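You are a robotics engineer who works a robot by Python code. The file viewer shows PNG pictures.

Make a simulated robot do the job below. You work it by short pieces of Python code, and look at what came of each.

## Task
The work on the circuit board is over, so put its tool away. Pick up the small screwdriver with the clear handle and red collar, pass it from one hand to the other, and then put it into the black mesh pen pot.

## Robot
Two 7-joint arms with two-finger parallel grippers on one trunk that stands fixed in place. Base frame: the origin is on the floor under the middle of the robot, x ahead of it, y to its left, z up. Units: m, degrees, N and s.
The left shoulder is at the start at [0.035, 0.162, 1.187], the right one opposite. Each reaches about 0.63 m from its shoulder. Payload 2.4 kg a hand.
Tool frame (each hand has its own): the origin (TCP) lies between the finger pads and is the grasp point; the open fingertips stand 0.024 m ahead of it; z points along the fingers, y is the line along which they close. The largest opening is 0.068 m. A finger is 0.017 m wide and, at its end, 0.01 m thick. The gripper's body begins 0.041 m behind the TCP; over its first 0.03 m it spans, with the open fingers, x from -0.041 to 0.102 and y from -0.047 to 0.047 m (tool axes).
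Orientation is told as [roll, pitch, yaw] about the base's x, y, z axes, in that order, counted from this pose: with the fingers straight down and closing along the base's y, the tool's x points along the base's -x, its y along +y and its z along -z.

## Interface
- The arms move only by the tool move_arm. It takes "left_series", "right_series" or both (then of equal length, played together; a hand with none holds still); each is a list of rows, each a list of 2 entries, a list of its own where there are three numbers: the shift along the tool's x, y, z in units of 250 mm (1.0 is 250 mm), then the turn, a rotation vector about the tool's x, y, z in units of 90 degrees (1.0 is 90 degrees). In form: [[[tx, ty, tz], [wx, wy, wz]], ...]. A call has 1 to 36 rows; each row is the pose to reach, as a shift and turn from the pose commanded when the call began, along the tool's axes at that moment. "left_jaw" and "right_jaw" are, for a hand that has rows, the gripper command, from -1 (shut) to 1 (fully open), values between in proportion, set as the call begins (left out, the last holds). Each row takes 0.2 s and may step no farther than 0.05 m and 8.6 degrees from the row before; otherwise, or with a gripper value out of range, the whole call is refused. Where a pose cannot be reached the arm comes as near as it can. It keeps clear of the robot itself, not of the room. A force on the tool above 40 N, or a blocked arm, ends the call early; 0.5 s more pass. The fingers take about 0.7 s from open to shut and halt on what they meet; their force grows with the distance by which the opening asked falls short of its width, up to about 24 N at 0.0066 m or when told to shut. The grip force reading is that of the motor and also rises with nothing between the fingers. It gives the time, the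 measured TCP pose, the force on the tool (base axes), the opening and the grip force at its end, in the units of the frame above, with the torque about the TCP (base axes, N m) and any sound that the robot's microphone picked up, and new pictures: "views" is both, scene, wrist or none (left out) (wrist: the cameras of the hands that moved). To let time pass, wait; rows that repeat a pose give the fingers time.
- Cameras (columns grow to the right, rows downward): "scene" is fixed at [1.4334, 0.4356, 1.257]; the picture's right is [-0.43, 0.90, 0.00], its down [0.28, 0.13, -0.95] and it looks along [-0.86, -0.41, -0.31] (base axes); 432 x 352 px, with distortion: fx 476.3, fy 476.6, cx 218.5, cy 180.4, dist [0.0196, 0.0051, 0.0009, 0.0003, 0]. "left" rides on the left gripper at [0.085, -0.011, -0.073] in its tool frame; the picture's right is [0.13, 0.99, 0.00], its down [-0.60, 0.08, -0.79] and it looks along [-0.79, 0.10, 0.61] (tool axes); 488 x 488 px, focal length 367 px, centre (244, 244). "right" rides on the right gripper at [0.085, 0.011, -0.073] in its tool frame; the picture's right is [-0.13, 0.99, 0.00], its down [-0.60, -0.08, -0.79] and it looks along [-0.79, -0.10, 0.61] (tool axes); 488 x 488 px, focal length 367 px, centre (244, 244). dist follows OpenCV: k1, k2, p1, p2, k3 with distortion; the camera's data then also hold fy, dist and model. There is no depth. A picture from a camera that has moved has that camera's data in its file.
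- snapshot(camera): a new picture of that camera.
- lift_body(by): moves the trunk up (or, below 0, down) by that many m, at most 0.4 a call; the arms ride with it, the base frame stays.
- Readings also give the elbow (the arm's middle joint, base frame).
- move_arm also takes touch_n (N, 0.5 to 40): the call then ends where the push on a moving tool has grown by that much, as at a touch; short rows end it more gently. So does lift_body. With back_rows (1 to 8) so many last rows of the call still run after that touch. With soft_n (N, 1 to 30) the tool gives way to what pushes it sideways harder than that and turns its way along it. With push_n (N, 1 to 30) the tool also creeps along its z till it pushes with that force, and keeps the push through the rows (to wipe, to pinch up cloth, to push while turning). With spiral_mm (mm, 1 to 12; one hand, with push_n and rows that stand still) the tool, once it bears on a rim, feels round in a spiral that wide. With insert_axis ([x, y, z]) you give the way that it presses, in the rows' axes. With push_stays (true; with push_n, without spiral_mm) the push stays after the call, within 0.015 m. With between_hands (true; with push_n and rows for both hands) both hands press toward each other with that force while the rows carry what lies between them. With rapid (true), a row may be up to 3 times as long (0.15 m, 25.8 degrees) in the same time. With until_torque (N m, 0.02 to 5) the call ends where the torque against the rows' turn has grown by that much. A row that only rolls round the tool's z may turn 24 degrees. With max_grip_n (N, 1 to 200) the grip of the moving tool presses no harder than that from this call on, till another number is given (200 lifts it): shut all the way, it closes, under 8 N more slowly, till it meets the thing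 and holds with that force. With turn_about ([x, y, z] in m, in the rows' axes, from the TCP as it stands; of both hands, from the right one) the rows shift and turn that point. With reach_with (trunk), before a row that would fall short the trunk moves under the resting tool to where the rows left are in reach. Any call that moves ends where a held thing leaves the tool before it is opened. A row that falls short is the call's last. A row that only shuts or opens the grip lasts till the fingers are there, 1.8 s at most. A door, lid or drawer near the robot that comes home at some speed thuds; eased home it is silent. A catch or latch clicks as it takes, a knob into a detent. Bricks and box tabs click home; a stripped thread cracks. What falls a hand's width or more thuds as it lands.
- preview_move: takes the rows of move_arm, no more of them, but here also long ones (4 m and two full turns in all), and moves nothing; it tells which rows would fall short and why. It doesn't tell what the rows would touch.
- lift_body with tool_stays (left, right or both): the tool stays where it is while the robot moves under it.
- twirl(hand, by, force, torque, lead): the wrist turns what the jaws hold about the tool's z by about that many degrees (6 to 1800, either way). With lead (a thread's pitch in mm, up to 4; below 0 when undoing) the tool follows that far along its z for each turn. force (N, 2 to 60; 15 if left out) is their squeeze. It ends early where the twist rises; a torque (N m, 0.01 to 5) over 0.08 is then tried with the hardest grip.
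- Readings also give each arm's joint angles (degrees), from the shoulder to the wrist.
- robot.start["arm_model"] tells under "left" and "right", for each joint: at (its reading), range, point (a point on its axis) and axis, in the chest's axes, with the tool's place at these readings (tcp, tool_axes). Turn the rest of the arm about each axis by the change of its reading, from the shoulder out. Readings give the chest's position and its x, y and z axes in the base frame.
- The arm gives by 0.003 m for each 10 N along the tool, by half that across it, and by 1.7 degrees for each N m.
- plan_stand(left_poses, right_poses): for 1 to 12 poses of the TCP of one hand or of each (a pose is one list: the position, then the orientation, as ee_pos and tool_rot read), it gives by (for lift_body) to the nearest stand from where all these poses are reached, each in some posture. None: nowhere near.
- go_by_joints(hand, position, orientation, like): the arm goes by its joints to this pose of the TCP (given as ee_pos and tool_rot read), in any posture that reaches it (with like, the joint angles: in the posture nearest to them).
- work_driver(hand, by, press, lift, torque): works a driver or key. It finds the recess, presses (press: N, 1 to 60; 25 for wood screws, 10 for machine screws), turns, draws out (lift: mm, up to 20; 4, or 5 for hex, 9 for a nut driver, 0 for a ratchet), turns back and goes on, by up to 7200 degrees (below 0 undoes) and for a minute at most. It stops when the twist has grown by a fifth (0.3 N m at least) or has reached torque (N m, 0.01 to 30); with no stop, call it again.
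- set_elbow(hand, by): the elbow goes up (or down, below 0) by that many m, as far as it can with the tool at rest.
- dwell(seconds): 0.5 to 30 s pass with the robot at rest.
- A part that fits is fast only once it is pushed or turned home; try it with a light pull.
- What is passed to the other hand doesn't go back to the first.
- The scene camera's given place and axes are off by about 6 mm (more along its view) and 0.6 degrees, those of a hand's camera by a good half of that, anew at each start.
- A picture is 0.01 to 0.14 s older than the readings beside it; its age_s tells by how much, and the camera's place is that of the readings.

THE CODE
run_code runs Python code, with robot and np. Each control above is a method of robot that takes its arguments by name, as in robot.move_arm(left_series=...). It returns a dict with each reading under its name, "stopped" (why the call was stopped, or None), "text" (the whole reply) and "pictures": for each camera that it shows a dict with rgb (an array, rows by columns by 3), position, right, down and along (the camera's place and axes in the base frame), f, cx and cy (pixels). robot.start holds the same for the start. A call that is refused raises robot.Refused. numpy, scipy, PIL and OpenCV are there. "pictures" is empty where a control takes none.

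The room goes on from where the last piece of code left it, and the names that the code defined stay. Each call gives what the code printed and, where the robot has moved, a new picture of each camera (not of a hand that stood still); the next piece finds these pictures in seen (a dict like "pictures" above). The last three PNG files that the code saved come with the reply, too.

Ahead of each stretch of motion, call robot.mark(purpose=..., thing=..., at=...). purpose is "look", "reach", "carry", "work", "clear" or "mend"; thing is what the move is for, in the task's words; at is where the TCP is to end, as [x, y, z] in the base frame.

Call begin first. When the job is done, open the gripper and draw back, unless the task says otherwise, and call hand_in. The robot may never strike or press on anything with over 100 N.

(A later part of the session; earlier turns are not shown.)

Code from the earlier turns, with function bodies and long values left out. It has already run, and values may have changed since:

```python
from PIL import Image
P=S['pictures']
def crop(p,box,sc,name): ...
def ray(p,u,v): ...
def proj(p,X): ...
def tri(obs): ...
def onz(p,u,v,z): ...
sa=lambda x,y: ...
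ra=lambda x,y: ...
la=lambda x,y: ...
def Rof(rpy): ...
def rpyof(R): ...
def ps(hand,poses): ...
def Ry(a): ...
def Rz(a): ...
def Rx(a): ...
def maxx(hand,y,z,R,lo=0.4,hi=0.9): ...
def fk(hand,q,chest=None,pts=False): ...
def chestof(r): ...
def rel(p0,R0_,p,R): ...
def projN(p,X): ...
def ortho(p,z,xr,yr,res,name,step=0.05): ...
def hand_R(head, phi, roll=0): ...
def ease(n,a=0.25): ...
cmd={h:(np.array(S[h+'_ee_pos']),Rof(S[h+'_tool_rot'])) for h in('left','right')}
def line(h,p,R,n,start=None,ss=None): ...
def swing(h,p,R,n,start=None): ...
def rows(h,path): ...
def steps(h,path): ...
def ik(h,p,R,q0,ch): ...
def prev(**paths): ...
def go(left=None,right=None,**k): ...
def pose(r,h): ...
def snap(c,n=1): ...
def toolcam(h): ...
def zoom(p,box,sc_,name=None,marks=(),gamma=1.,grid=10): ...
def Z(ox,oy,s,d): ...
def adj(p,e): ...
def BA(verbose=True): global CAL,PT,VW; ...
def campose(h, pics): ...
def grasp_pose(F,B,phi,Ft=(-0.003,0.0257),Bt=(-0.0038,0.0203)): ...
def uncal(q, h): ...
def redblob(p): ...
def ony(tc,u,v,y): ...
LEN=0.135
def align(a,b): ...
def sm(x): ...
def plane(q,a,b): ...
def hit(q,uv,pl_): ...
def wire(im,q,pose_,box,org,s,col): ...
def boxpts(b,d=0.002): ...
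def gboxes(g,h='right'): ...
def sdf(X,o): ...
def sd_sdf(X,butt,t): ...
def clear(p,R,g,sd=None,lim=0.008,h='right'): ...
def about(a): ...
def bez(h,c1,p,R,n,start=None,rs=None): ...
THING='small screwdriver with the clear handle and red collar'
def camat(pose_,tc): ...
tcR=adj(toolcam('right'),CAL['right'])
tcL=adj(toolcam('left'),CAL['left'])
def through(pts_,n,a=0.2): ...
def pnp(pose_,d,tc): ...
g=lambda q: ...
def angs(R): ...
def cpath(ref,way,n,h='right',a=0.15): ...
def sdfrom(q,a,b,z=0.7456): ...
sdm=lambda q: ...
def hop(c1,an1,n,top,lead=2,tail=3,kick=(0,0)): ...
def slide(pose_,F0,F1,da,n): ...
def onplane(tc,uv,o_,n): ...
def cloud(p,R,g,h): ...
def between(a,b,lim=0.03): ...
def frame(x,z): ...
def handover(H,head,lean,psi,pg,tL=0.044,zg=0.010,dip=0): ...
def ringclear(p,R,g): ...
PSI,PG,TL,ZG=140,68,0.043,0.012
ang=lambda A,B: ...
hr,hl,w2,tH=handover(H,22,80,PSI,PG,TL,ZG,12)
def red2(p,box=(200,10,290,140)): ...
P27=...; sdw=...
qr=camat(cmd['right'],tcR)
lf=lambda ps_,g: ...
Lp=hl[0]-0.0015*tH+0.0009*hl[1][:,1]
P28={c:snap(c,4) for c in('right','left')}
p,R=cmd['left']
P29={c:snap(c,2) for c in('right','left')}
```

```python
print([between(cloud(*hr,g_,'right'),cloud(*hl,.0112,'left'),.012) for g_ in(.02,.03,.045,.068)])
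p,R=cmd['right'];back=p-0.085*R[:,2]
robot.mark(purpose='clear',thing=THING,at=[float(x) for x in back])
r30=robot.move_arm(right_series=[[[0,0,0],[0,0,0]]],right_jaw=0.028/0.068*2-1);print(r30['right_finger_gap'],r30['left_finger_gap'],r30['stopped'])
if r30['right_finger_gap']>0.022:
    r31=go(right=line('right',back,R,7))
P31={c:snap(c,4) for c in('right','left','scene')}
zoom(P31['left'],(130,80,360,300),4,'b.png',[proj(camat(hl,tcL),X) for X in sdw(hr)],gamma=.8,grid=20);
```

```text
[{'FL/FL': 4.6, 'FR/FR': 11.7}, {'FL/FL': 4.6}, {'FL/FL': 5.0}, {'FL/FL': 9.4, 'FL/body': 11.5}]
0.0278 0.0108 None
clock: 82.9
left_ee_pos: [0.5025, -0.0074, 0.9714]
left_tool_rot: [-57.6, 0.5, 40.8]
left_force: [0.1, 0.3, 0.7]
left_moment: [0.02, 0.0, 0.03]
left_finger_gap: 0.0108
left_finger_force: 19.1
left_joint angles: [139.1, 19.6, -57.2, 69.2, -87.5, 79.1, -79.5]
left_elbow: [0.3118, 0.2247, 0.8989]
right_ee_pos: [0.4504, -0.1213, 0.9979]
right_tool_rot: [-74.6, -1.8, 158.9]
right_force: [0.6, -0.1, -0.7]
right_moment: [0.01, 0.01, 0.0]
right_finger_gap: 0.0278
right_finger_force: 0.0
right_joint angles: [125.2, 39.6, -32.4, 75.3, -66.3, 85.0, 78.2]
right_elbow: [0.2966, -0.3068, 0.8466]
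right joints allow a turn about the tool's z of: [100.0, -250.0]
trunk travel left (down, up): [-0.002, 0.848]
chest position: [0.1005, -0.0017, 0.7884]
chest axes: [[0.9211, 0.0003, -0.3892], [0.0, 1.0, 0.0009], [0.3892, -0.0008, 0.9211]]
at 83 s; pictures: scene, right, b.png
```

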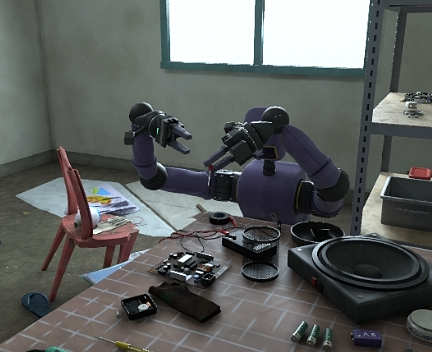

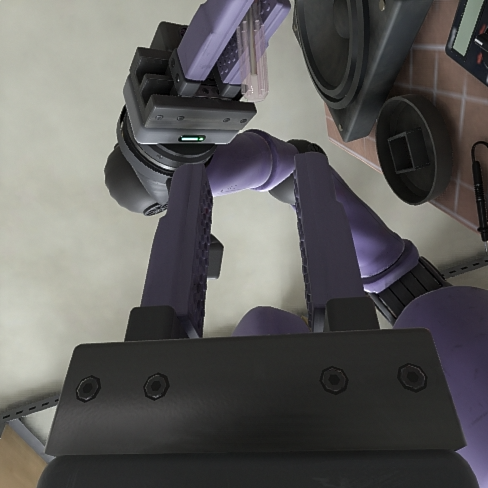

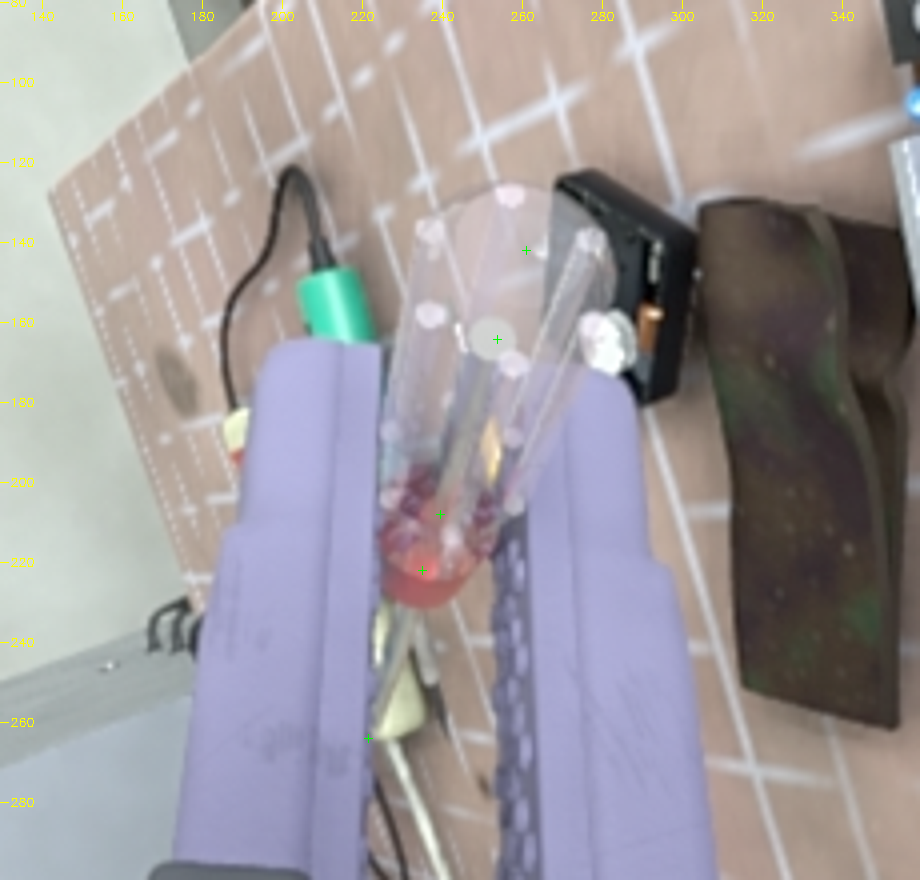

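```python
robot.mark(purpose='carry',thing=THING,at=[0.539,0.1195,0.845])
r32=robot.lift_body(by=0.15,tool_stays='both');print(r32['text'])
P32=snap('left',3)
for h in cmd: cmd[h]=pose(r32,h)
tLv=np.array([-np.sin(np.radians(PG)),0,np.cos(np.radians(PG))]);gL=np.array([0,0,ZG]);tipL=gL+(LEN-TL)*tLv
POT=np.array([0.539,0.1195,0]);HD=-40;hd=Rz(HD)[:,0]
def place(off,lean,z): R=hand_R(HD,PG-lean);return POT+off*hd+[0,0,z]-R@tipL,R
above=place(-0.003,4,0.855);fin=place(-0.012,12,0.745)
pl=bez('left',(cmd['left'][0]+above[0])/2+[0.005,0.02,0.025],*above,15)
dn=line('left',*fin,12,start=above)
print(steps('left',pl),prev(left=pl+dn))
ch=chestof(r32);ch=(ch[0]+[0.006,0,-0.003],ch[1]);q=np.array(r32['left_joint angles'])
for i,(p,R) in enumerate(pl+dn):
    q,e=ik('left',p,R,q,ch)
    if i%3==2:print(q.round(),round(e,1),fk('left',q,ch,True)[2][3],p+R@tipL,round(ringclear(p,R,.024),4))
print([between(cloud(*cmd['right'],.028,'right'),cloud(*b_,.012,'left'),.05) for b_ in pl[:8:2]])
zoom(P32,(130,80,360,300),3,'b.png',[proj(camat(hl,tcL),X) for X in sdw(hr)],gamma=.8,grid=20);
```

```text
clock: 85.6
left_ee_pos: [0.5019, -0.0069, 0.9682]
left_tool_rot: [-57.6, 0.6, 40.8]
left_force: [1.0, 0.7, 0.2]
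left_moment: [0.01, -0.01, 0.02]
left_finger_gap: 0.0107
left_finger_force: 18.8
left_joint angles: [108.2, 31.0, -66.9, 91.9, -97.8, 59.0, -75.1]
left_elbow: [0.2899, 0.2657, 0.9625]
right_ee_pos: [0.453, -0.1208, 0.9974]
right_tool_rot: [-74.7, -1.9, 159.1]
right_force: [-0.5, 0.1, 0.4]
right_moment: [-0.02, 0.0, 0.01]
right_finger_gap: 0.0278
right_finger_force: 0.2
right_joint angles: [81.8, 49.0, -28.8, 94.9, -65.7, 68.7, 63.9]
right_elbow: [0.2379, -0.336, 0.8928]
trunk travel left (down, up): [-0.152, 0.698]
chest position: [0.0618, -0.0003, 0.9368]
chest axes: [[0.9724, 0.0002, -0.2334], [0.0, 1.0, 0.0008], [0.2334, -0.0008, 0.9724]]
(np.float64(0.013972999359431144), np.float64(8.393633053393359)) every row is in reach
[107.  34. -65.  92. -96.  59. -68.] 0.0 [0.292  0.2749 0.9562] [0.5904 0.0416 0.9339] 0.128
[104.  40. -62.  92. -94.  57. -50.] 0.0 [0.2797 0.2968 0.9472] [0.5801 0.0849 0.9098] 0.1154
[102.  45. -60.  92. -93.  55. -30.] 0.0 [0.2675 0.314  0.9388] [0.5627 0.1114 0.8843] 0.108
[ 99.  49. -60.  92. -93.  53.  -8.] 0.0 [0.2566 0.3267 0.9309] [0.5439 0.1212 0.8625] 0.1025
[ 98.  50. -59.  93. -94.  52.   1.] 0.0 [0.2526 0.3308 0.9277] [0.5367 0.1214 0.855 ] 0.1
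[ 96.  50. -60.  93. -95.  51.   1.] 0.0 [0.2513 0.3319 0.9217] [0.5356 0.1224 0.8365] 0.0814
[ 92.  51. -63.  94. -97.  49.   1.] 0.0 [0.2496 0.3325 0.9101] [0.5333 0.1243 0.7998] 0.0449
[ 89.  50. -65.  94. -99.  47.   1.] 0.0 [0.2491 0.3313 0.8987] [0.531  0.1263 0.7632] 0.014
[  87.   50.  -66.   93. -100.   46.    0.] 0.0 [0.2492 0.33   0.8931] [0.5298 0.1272 0.745 ] 0.0068
[{}, {}, {}, {}]
at 86 s; pictures: scene, b.png
```

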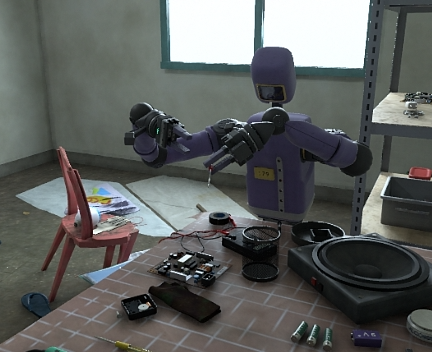

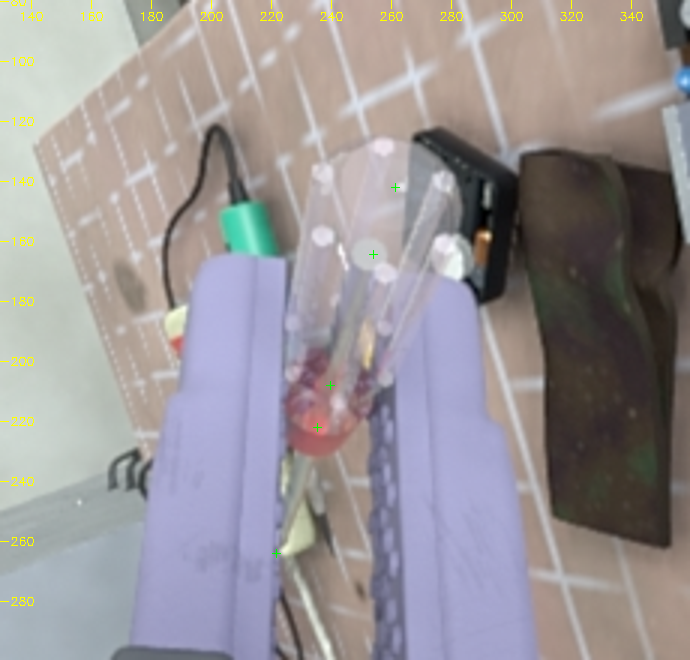

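```python
pl=bez('left',(cmd['left'][0]+above[0])/2+[0.005,0.02,0.025],*above,17)
robot.mark(purpose='carry',thing=THING,at=[float(x) for x in fin[0]])
r33=go(left=pl)
P33={c:snap(c,4) for c in('left','scene')}
ql=camat(cmd['left'],tcL);qs=adj(P33['scene'],CAL['scene'])
ring=lambda z,r,c=POT:[c+[r*np.cos(a),r*np.sin(a),z] for a in np.arange(0,6.28,.3927)]
tipw=cmd['left'][0]+cmd['left'][1]@tipL
zoom(P33['left'],(100,100,380,340),4,'a.png',[proj(ql,X) for X in ring(0.833,0.0395)+[tipw]],gamma=.7,grid=20)
zoom(P33['scene'],(215,160,315,295),8,'b.png',[proj(qs,X) for X in ring(0.833,0.0395)+ring(0.7436,0.0395)+[tipw]],gamma=.7,grid=20);
```

```text
clock: 89.4
left_ee_pos: [0.5328, 0.1237, 0.9537]
left_tool_rot: [0.5, 64.3, 140.5]
left_force: [-0.8, 0.6, -1.1]
left_moment: [-0.02, 0.0, 0.01]
left_finger_gap: 0.0107
left_finger_force: 19.0
left_joint angles: [96.7, 49.8, -57.8, 93.0, -94.6, 52.8, 1.5]
left_elbow: [0.2462, 0.3306, 0.927]
right_ee_pos: [0.4521, -0.1204, 0.9976]
right_tool_rot: [-74.6, -1.8, 159.0]
right_force: [0.0, 0.3, -0.6]
right_moment: [0.04, -0.01, 0.0]
right_finger_gap: 0.0278
right_finger_force: 0.1
right_joint angles: [82.0, 49.0, -28.9, 94.8, -65.7, 68.8, 64.0]
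right_elbow: [0.2371, -0.333, 0.8957]
left joints allow a turn about the tool's z of: [170.0, -170.0]
trunk travel left (down, up): [-0.152, 0.698]
chest position: [0.0623, 0.0003, 0.9377]
chest axes: [[0.9724, 0.0, -0.2335], [0.0, 1.0, 0.0001], [0.2335, -0.0001, 0.9724]]
at 89 s; pictures: scene, left, a.png, b.png
```

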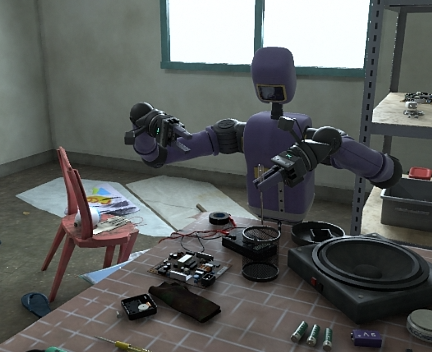

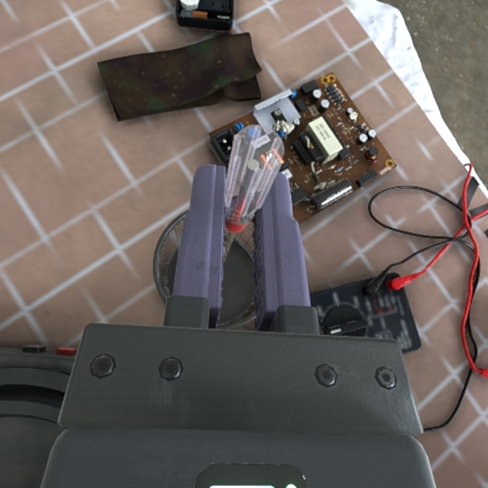

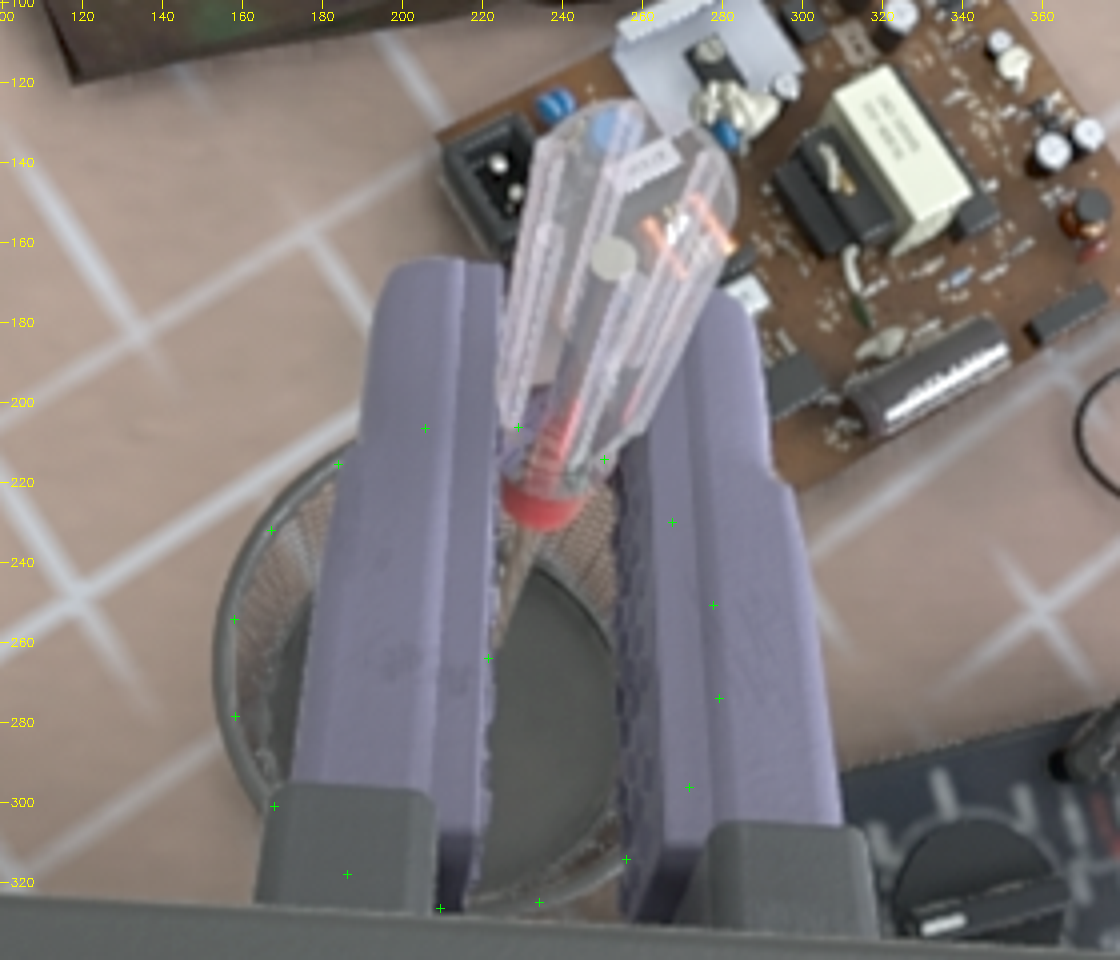

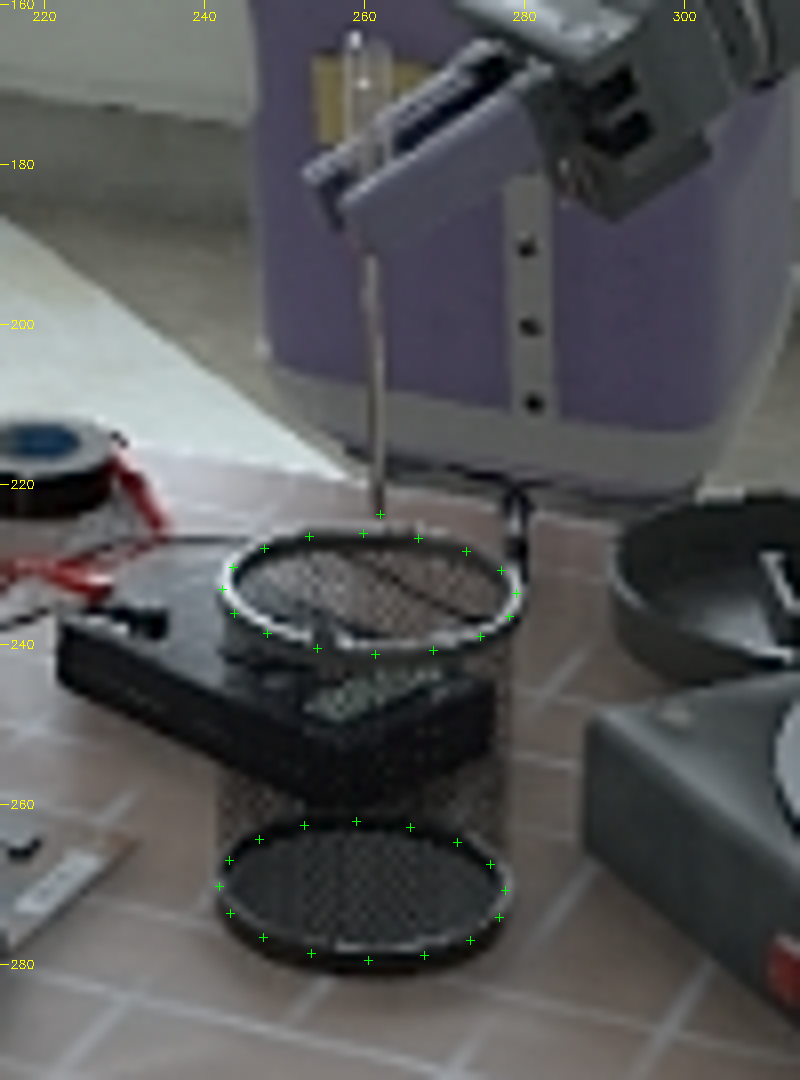

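```python
POT=POT+np.array([0.001,0.0005,0])
pre=place(-0.012,12,0.756);fin=place(-0.012,12,0.7425)
r34=go(left=line('left',*pre,9))
if not r34['stopped']: r35=go(left=line('left',*fin,4,ss=[.3,.6,.85,1]),touch_n=2)
P35={c:snap(c,4) for c in('left','scene')}
tipw=cmd['left'][0]+cmd['left'][1]@tipL;print(tipw,ringclear(*cmd['left'],.026))
zoom(P35['scene'],(215,180,325,295),8,'b.png',[proj(qs,tipw)],gamma=.7,grid=20);
```

```text
clock: 92.1
left_ee_pos: [0.5398, 0.1218, 0.8545]
left_tool_rot: [0.1, 56.5, 140.1]
left_force: [-0.3, -0.1, -0.4]
left_moment: [0.03, 0.03, 0.01]
left_finger_gap: 0.0107
left_finger_force: 18.6
left_joint angles: [88.1, 49.5, -64.6, 92.8, -99.4, 47.4, -0.1]
left_elbow: [0.2466, 0.3296, 0.9017]
right_ee_pos: [0.4521, -0.1205, 0.9976]
right_tool_rot: [-74.6, -1.8, 159.0]
right_force: [0.0, 0.2, 1.3]
right_moment: [0.02, -0.02, 0.03]
right_finger_gap: 0.0278
right_finger_force: 0.0
right_joint angles: [81.9, 49.0, -28.9, 94.8, -65.7, 68.8, 63.9]
right_elbow: [0.24, -0.3358, 0.8961]
left joints allow a turn about the tool's z of: [170.0, -180.0]
trunk travel left (down, up): [-0.152, 0.698]
chest position: [0.0616, -0.0006, 0.9379]
chest axes: [[0.9725, 0.0, -0.2328], [0.0, 1.0, 0.0002], [0.2328, -0.0002, 0.9725]]
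clock: 93.3
left_ee_pos: [0.5388, 0.1227, 0.8408]
left_tool_rot: [0.0, 56.5, 140.0]
left_force: [-0.1, 0.1, 0.7]
left_moment: [0.03, -0.03, 0.06]
left_finger_gap: 0.0107
left_finger_force: 19.4
left_joint angles: [86.0, 49.9, -65.1, 93.3, -100.6, 45.4, -0.2]
left_elbow: [0.2422, 0.3313, 0.8936]
right_ee_pos: [0.4521, -0.1204, 0.9977]
right_tool_rot: [-74.6, -1.8, 159.0]
right_force: [0.2, -0.2, 0.3]
right_moment: [-0.02, -0.01, 0.01]
right_finger_gap: 0.0278
right_finger_force: 0.1
right_joint angles: [81.9, 49.0, -28.9, 94.8, -65.7, 68.8, 63.9]
right_elbow: [0.24, -0.3358, 0.8961]
left joints allow a turn about the tool's z of: [170.0, -180.0]
trunk travel left (down, up): [-0.152, 0.698]
chest position: [0.0615, -0.0005, 0.9379]
chest axes: [[0.9725, 0.0, -0.2328], [0.0, 1.0, 0.0001], [0.2328, -0.0001, 0.9725]]
[0.5308 0.1277 0.7425] 0.004737585333832577
at 93 s; pictures: scene, left, b.png
```

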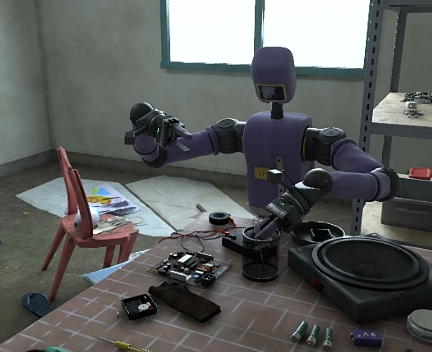

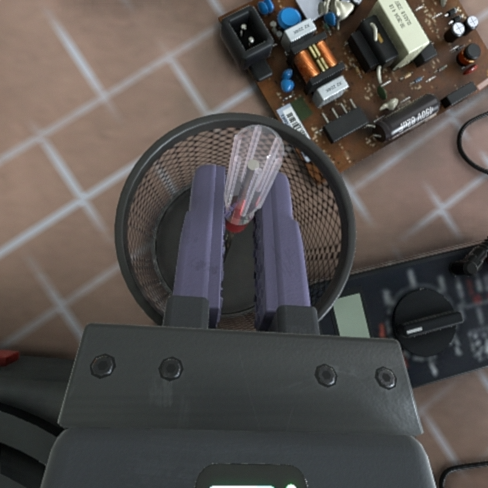

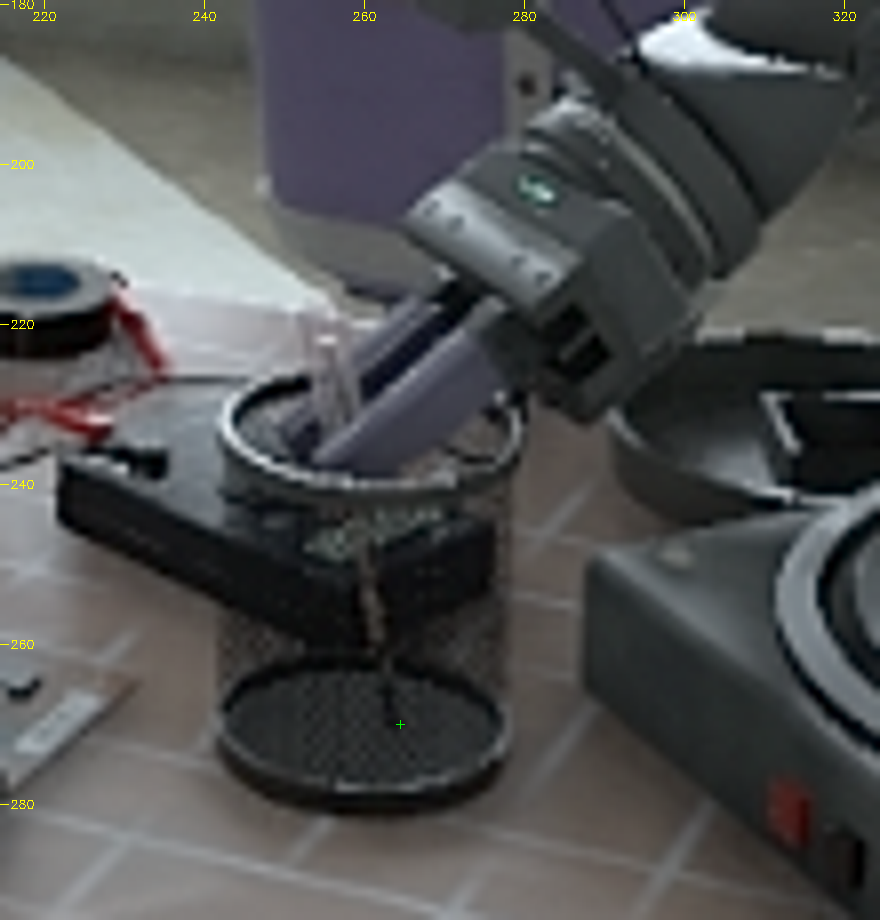

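```python
p,R=cmd['left'];out=p-0.075*R[:,2]+[0,0,0.075]
robot.mark(purpose='clear',thing=THING,at=[float(x) for x in out])
r36=robot.move_arm(left_series=[[[0,0,0],[0,0,0]]],left_jaw=0.024/0.068*2-1);print(r36['left_finger_gap'],r36['left_force'],r36['stopped'],r36['text'][-120:])
P36={c:snap(c,3) for c in('left','scene')}
zoom(P36['scene'],(215,180,325,295),8,'b.png',gamma=.7,grid=20);
```

```text
0.0245 [-0.1, 0.0, 0.3] None  position: [0.0615, -0.0005, 0.9379]
chest axes: [[0.9725, 0.0, -0.2328], [0.0, 1.0, 0.0001], [0.2328, -0.0001, 0.9725]]
at 94 s; pictures: scene, left, b.png
```

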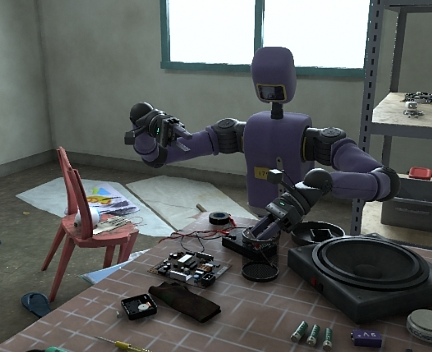

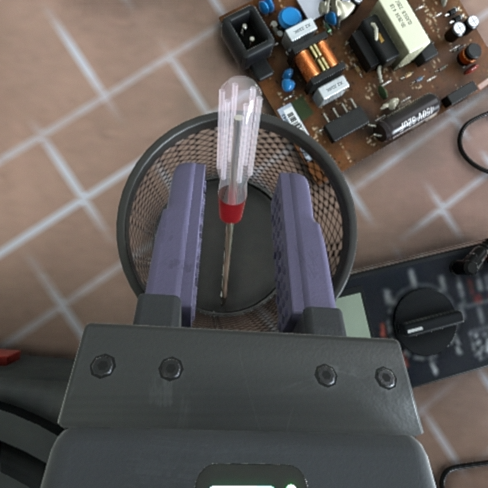

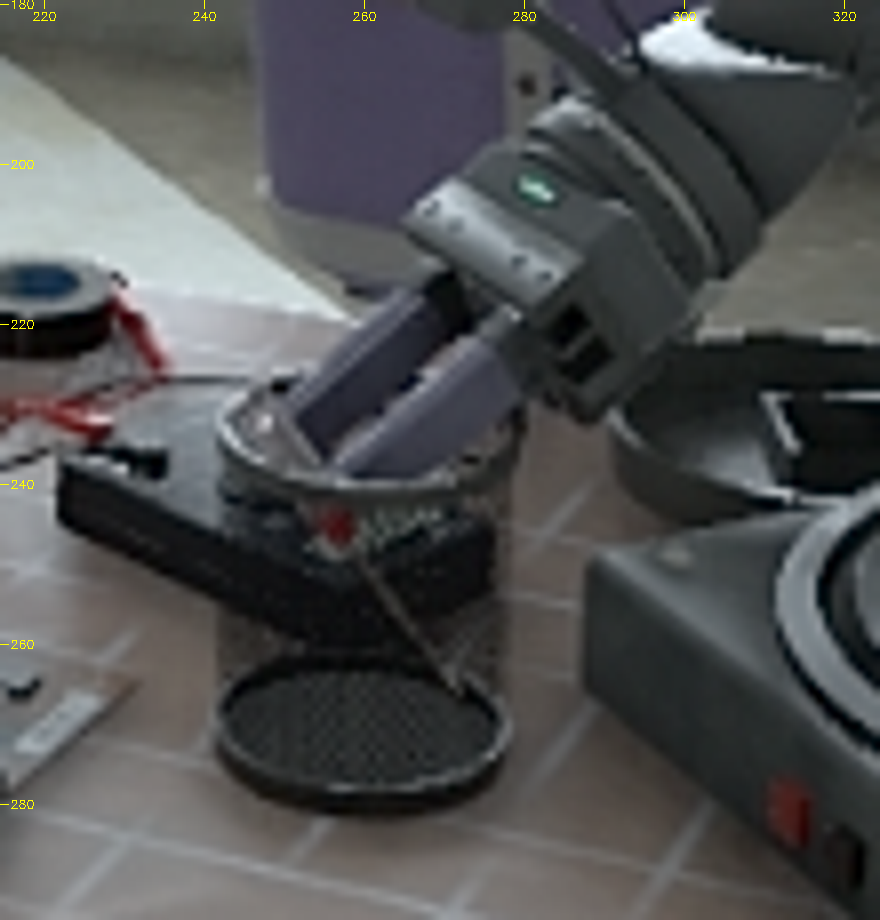

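```python
mid=p+(out-p)*0.3
r37=go(left=line('left',mid,R,4,ss=[.12,.4,.75,1]))
if not r37['stopped']:
    r38=go(left=line('left',out,R,6),right=[cmd['right']]*6,left_jaw=1,right_jaw=1)
PF={c:snap(c,4) for c in('left','scene')}
Image.fromarray(np.vstack([zoom(x,(90,195,432,352),4,gamma=.8,grid=40) for x in(P['scene'],PF['scene'])])).save('a.png')
ortho(g(dict(VW[8],rgb=PF['scene']['rgb'])),0.748,(0.62,0.82),(-0.08,0.18),0.00025,'b.png',0.02)
```

```text
clock: 95.0
left_ee_pos: [0.5239, 0.1335, 0.877]
left_tool_rot: [0.0, 56.4, 140.0]
left_force: [0.3, -0.4, 0.0]
left_moment: [-0.01, 0.01, 0.01]
left_finger_gap: 0.0245
left_finger_force: 0.1
left_joint angles: [89.6, 53.7, -62.5, 97.4, -97.2, 50.6, 1.0]
left_elbow: [0.2341, 0.3412, 0.9061]
right_ee_pos: [0.4521, -0.1204, 0.9976]
right_tool_rot: [-74.6, -1.8, 159.1]
right_force: [-0.2, -0.3, 0.3]
right_moment: [0.02, -0.01, -0.01]
right_finger_gap: 0.0278
right_finger_force: 0.0
right_joint angles: [81.8, 49.0, -28.9, 94.8, -65.7, 68.8, 63.9]
right_elbow: [0.2375, -0.3347, 0.894]
left joints allow a turn about the tool's z of: [170.0, -170.0]
trunk travel left (down, up): [-0.152, 0.698]
chest position: [0.0614, -0.0005, 0.9379]
chest axes: [[0.9726, 0.0, -0.2326], [0.0, 1.0, 0.0001], [0.2326, -0.0001, 0.9726]]
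clock: 97.2
left_ee_pos: [0.4907, 0.1622, 0.9591]
left_tool_rot: [0.1, 56.3, 140.1]
left_force: [0.7, 0.2, -0.3]
left_moment: [0.0, -0.02, 0.02]
left_finger_gap: 0.0679
left_finger_force: 0.1
left_joint angles: [99.5, 58.7, -56.1, 99.6, -87.8, 64.1, 1.2]
left_elbow: [0.2208, 0.3535, 0.9413]
right_ee_pos: [0.4526, -0.1198, 0.9986]
right_tool_rot: [-74.6, -1.9, 159.1]
right_force: [0.0, 0.3, 0.4]
right_moment: [0.0, 0.04, 0.0]
right_finger_gap: 0.0678
right_finger_force: 0.1
right_joint angles: [81.7, 49.2, -28.8, 94.8, -65.6, 68.8, 63.8]
right_elbow: [0.238, -0.3354, 0.8957]
left joints allow a turn about the tool's z of: [170.0, -170.0]
right joints allow a turn about the tool's z of: [120.0, -240.0]
trunk travel left (down, up): [-0.152, 0.698]
chest position: [0.0612, -0.0003, 0.9379]
chest axes: [[0.9726, 0.0, -0.2325], [0.0, 1.0, -0.0001], [0.2325, 0.0001, 0.9726]]
at 97 s; pictures: scene, right, left, a.png, b.png
```

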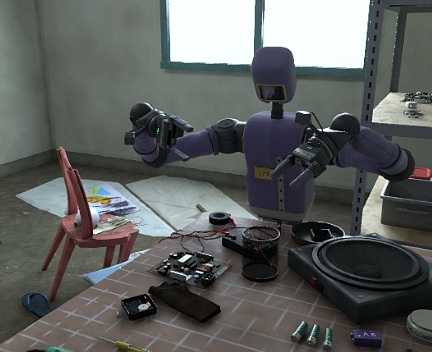

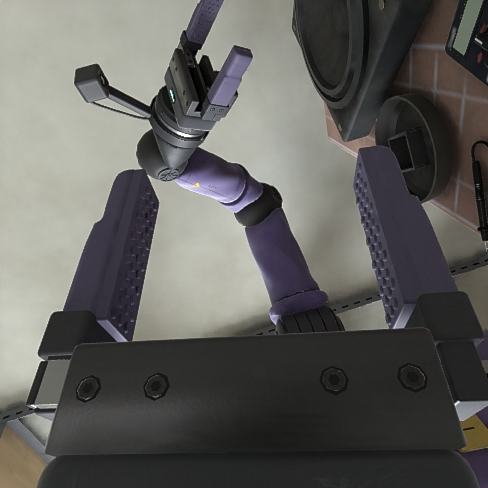

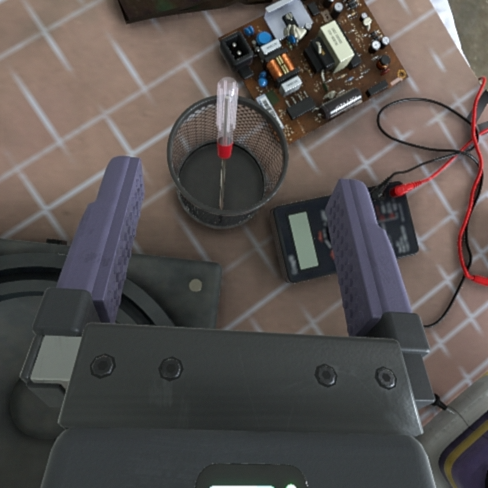

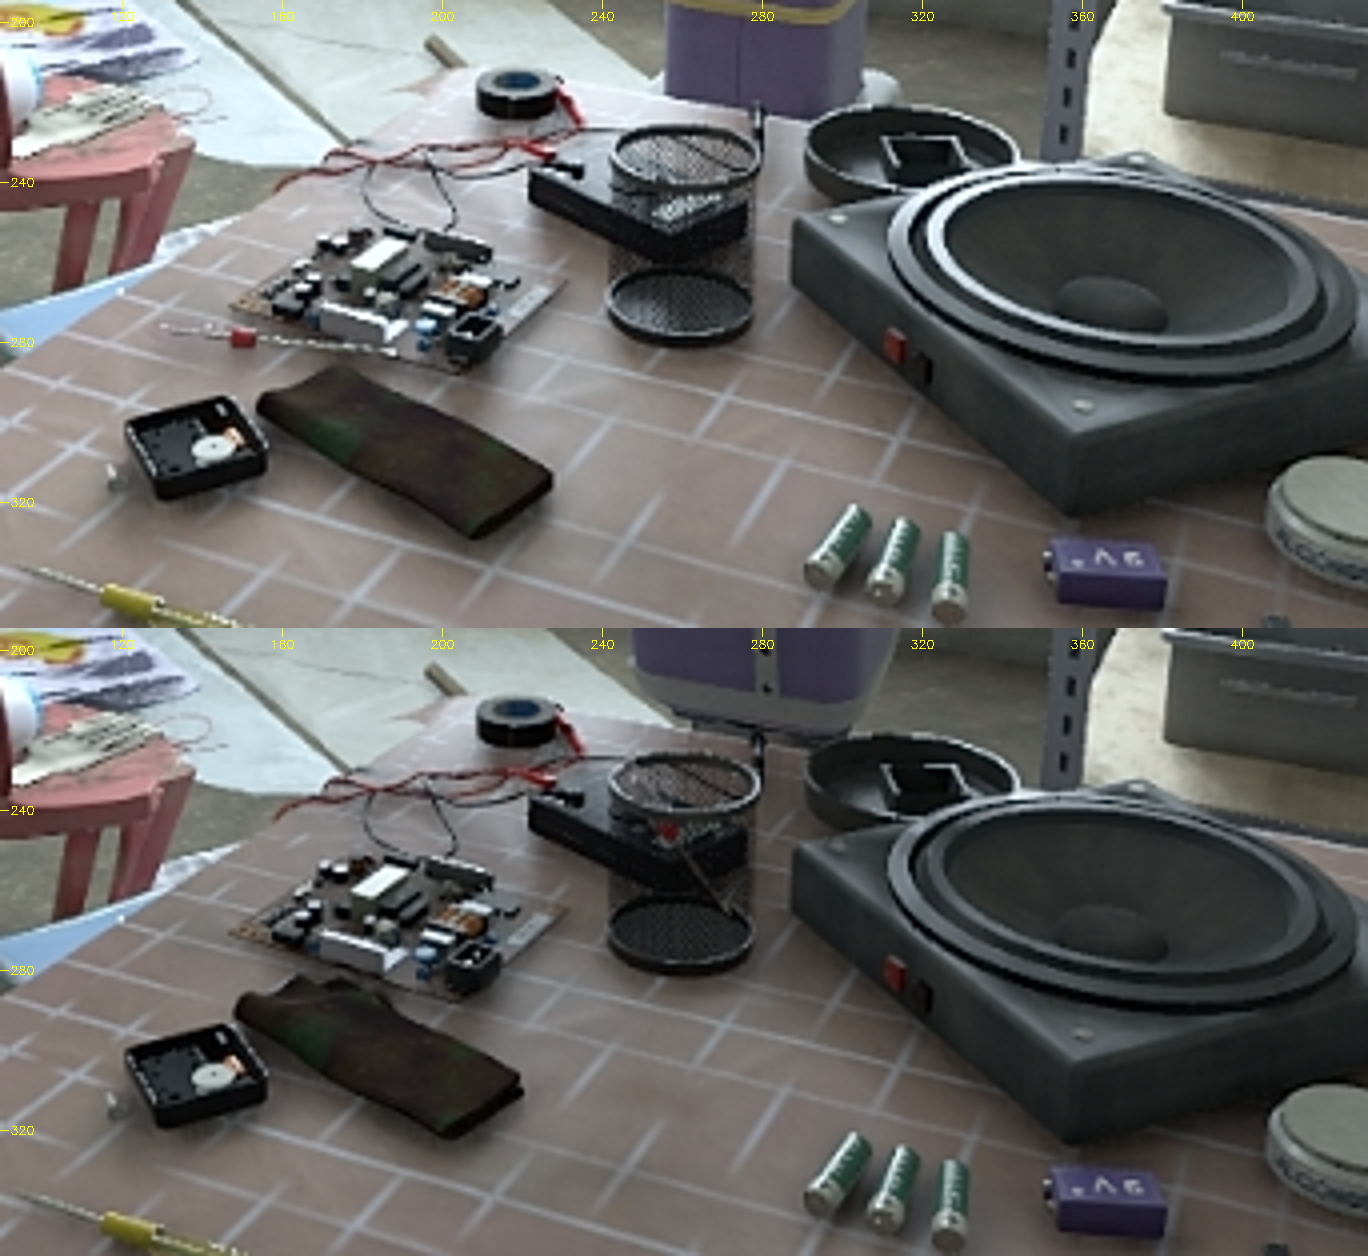

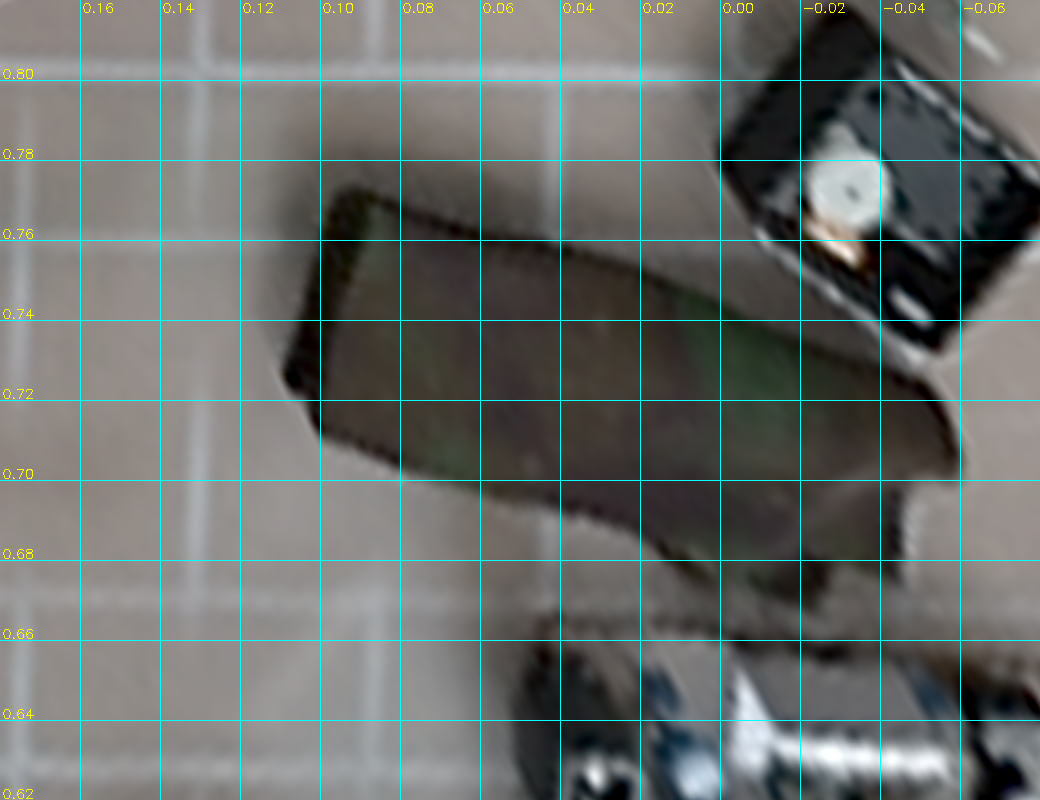

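Request:
hand_in()

```text
Handed in.
```

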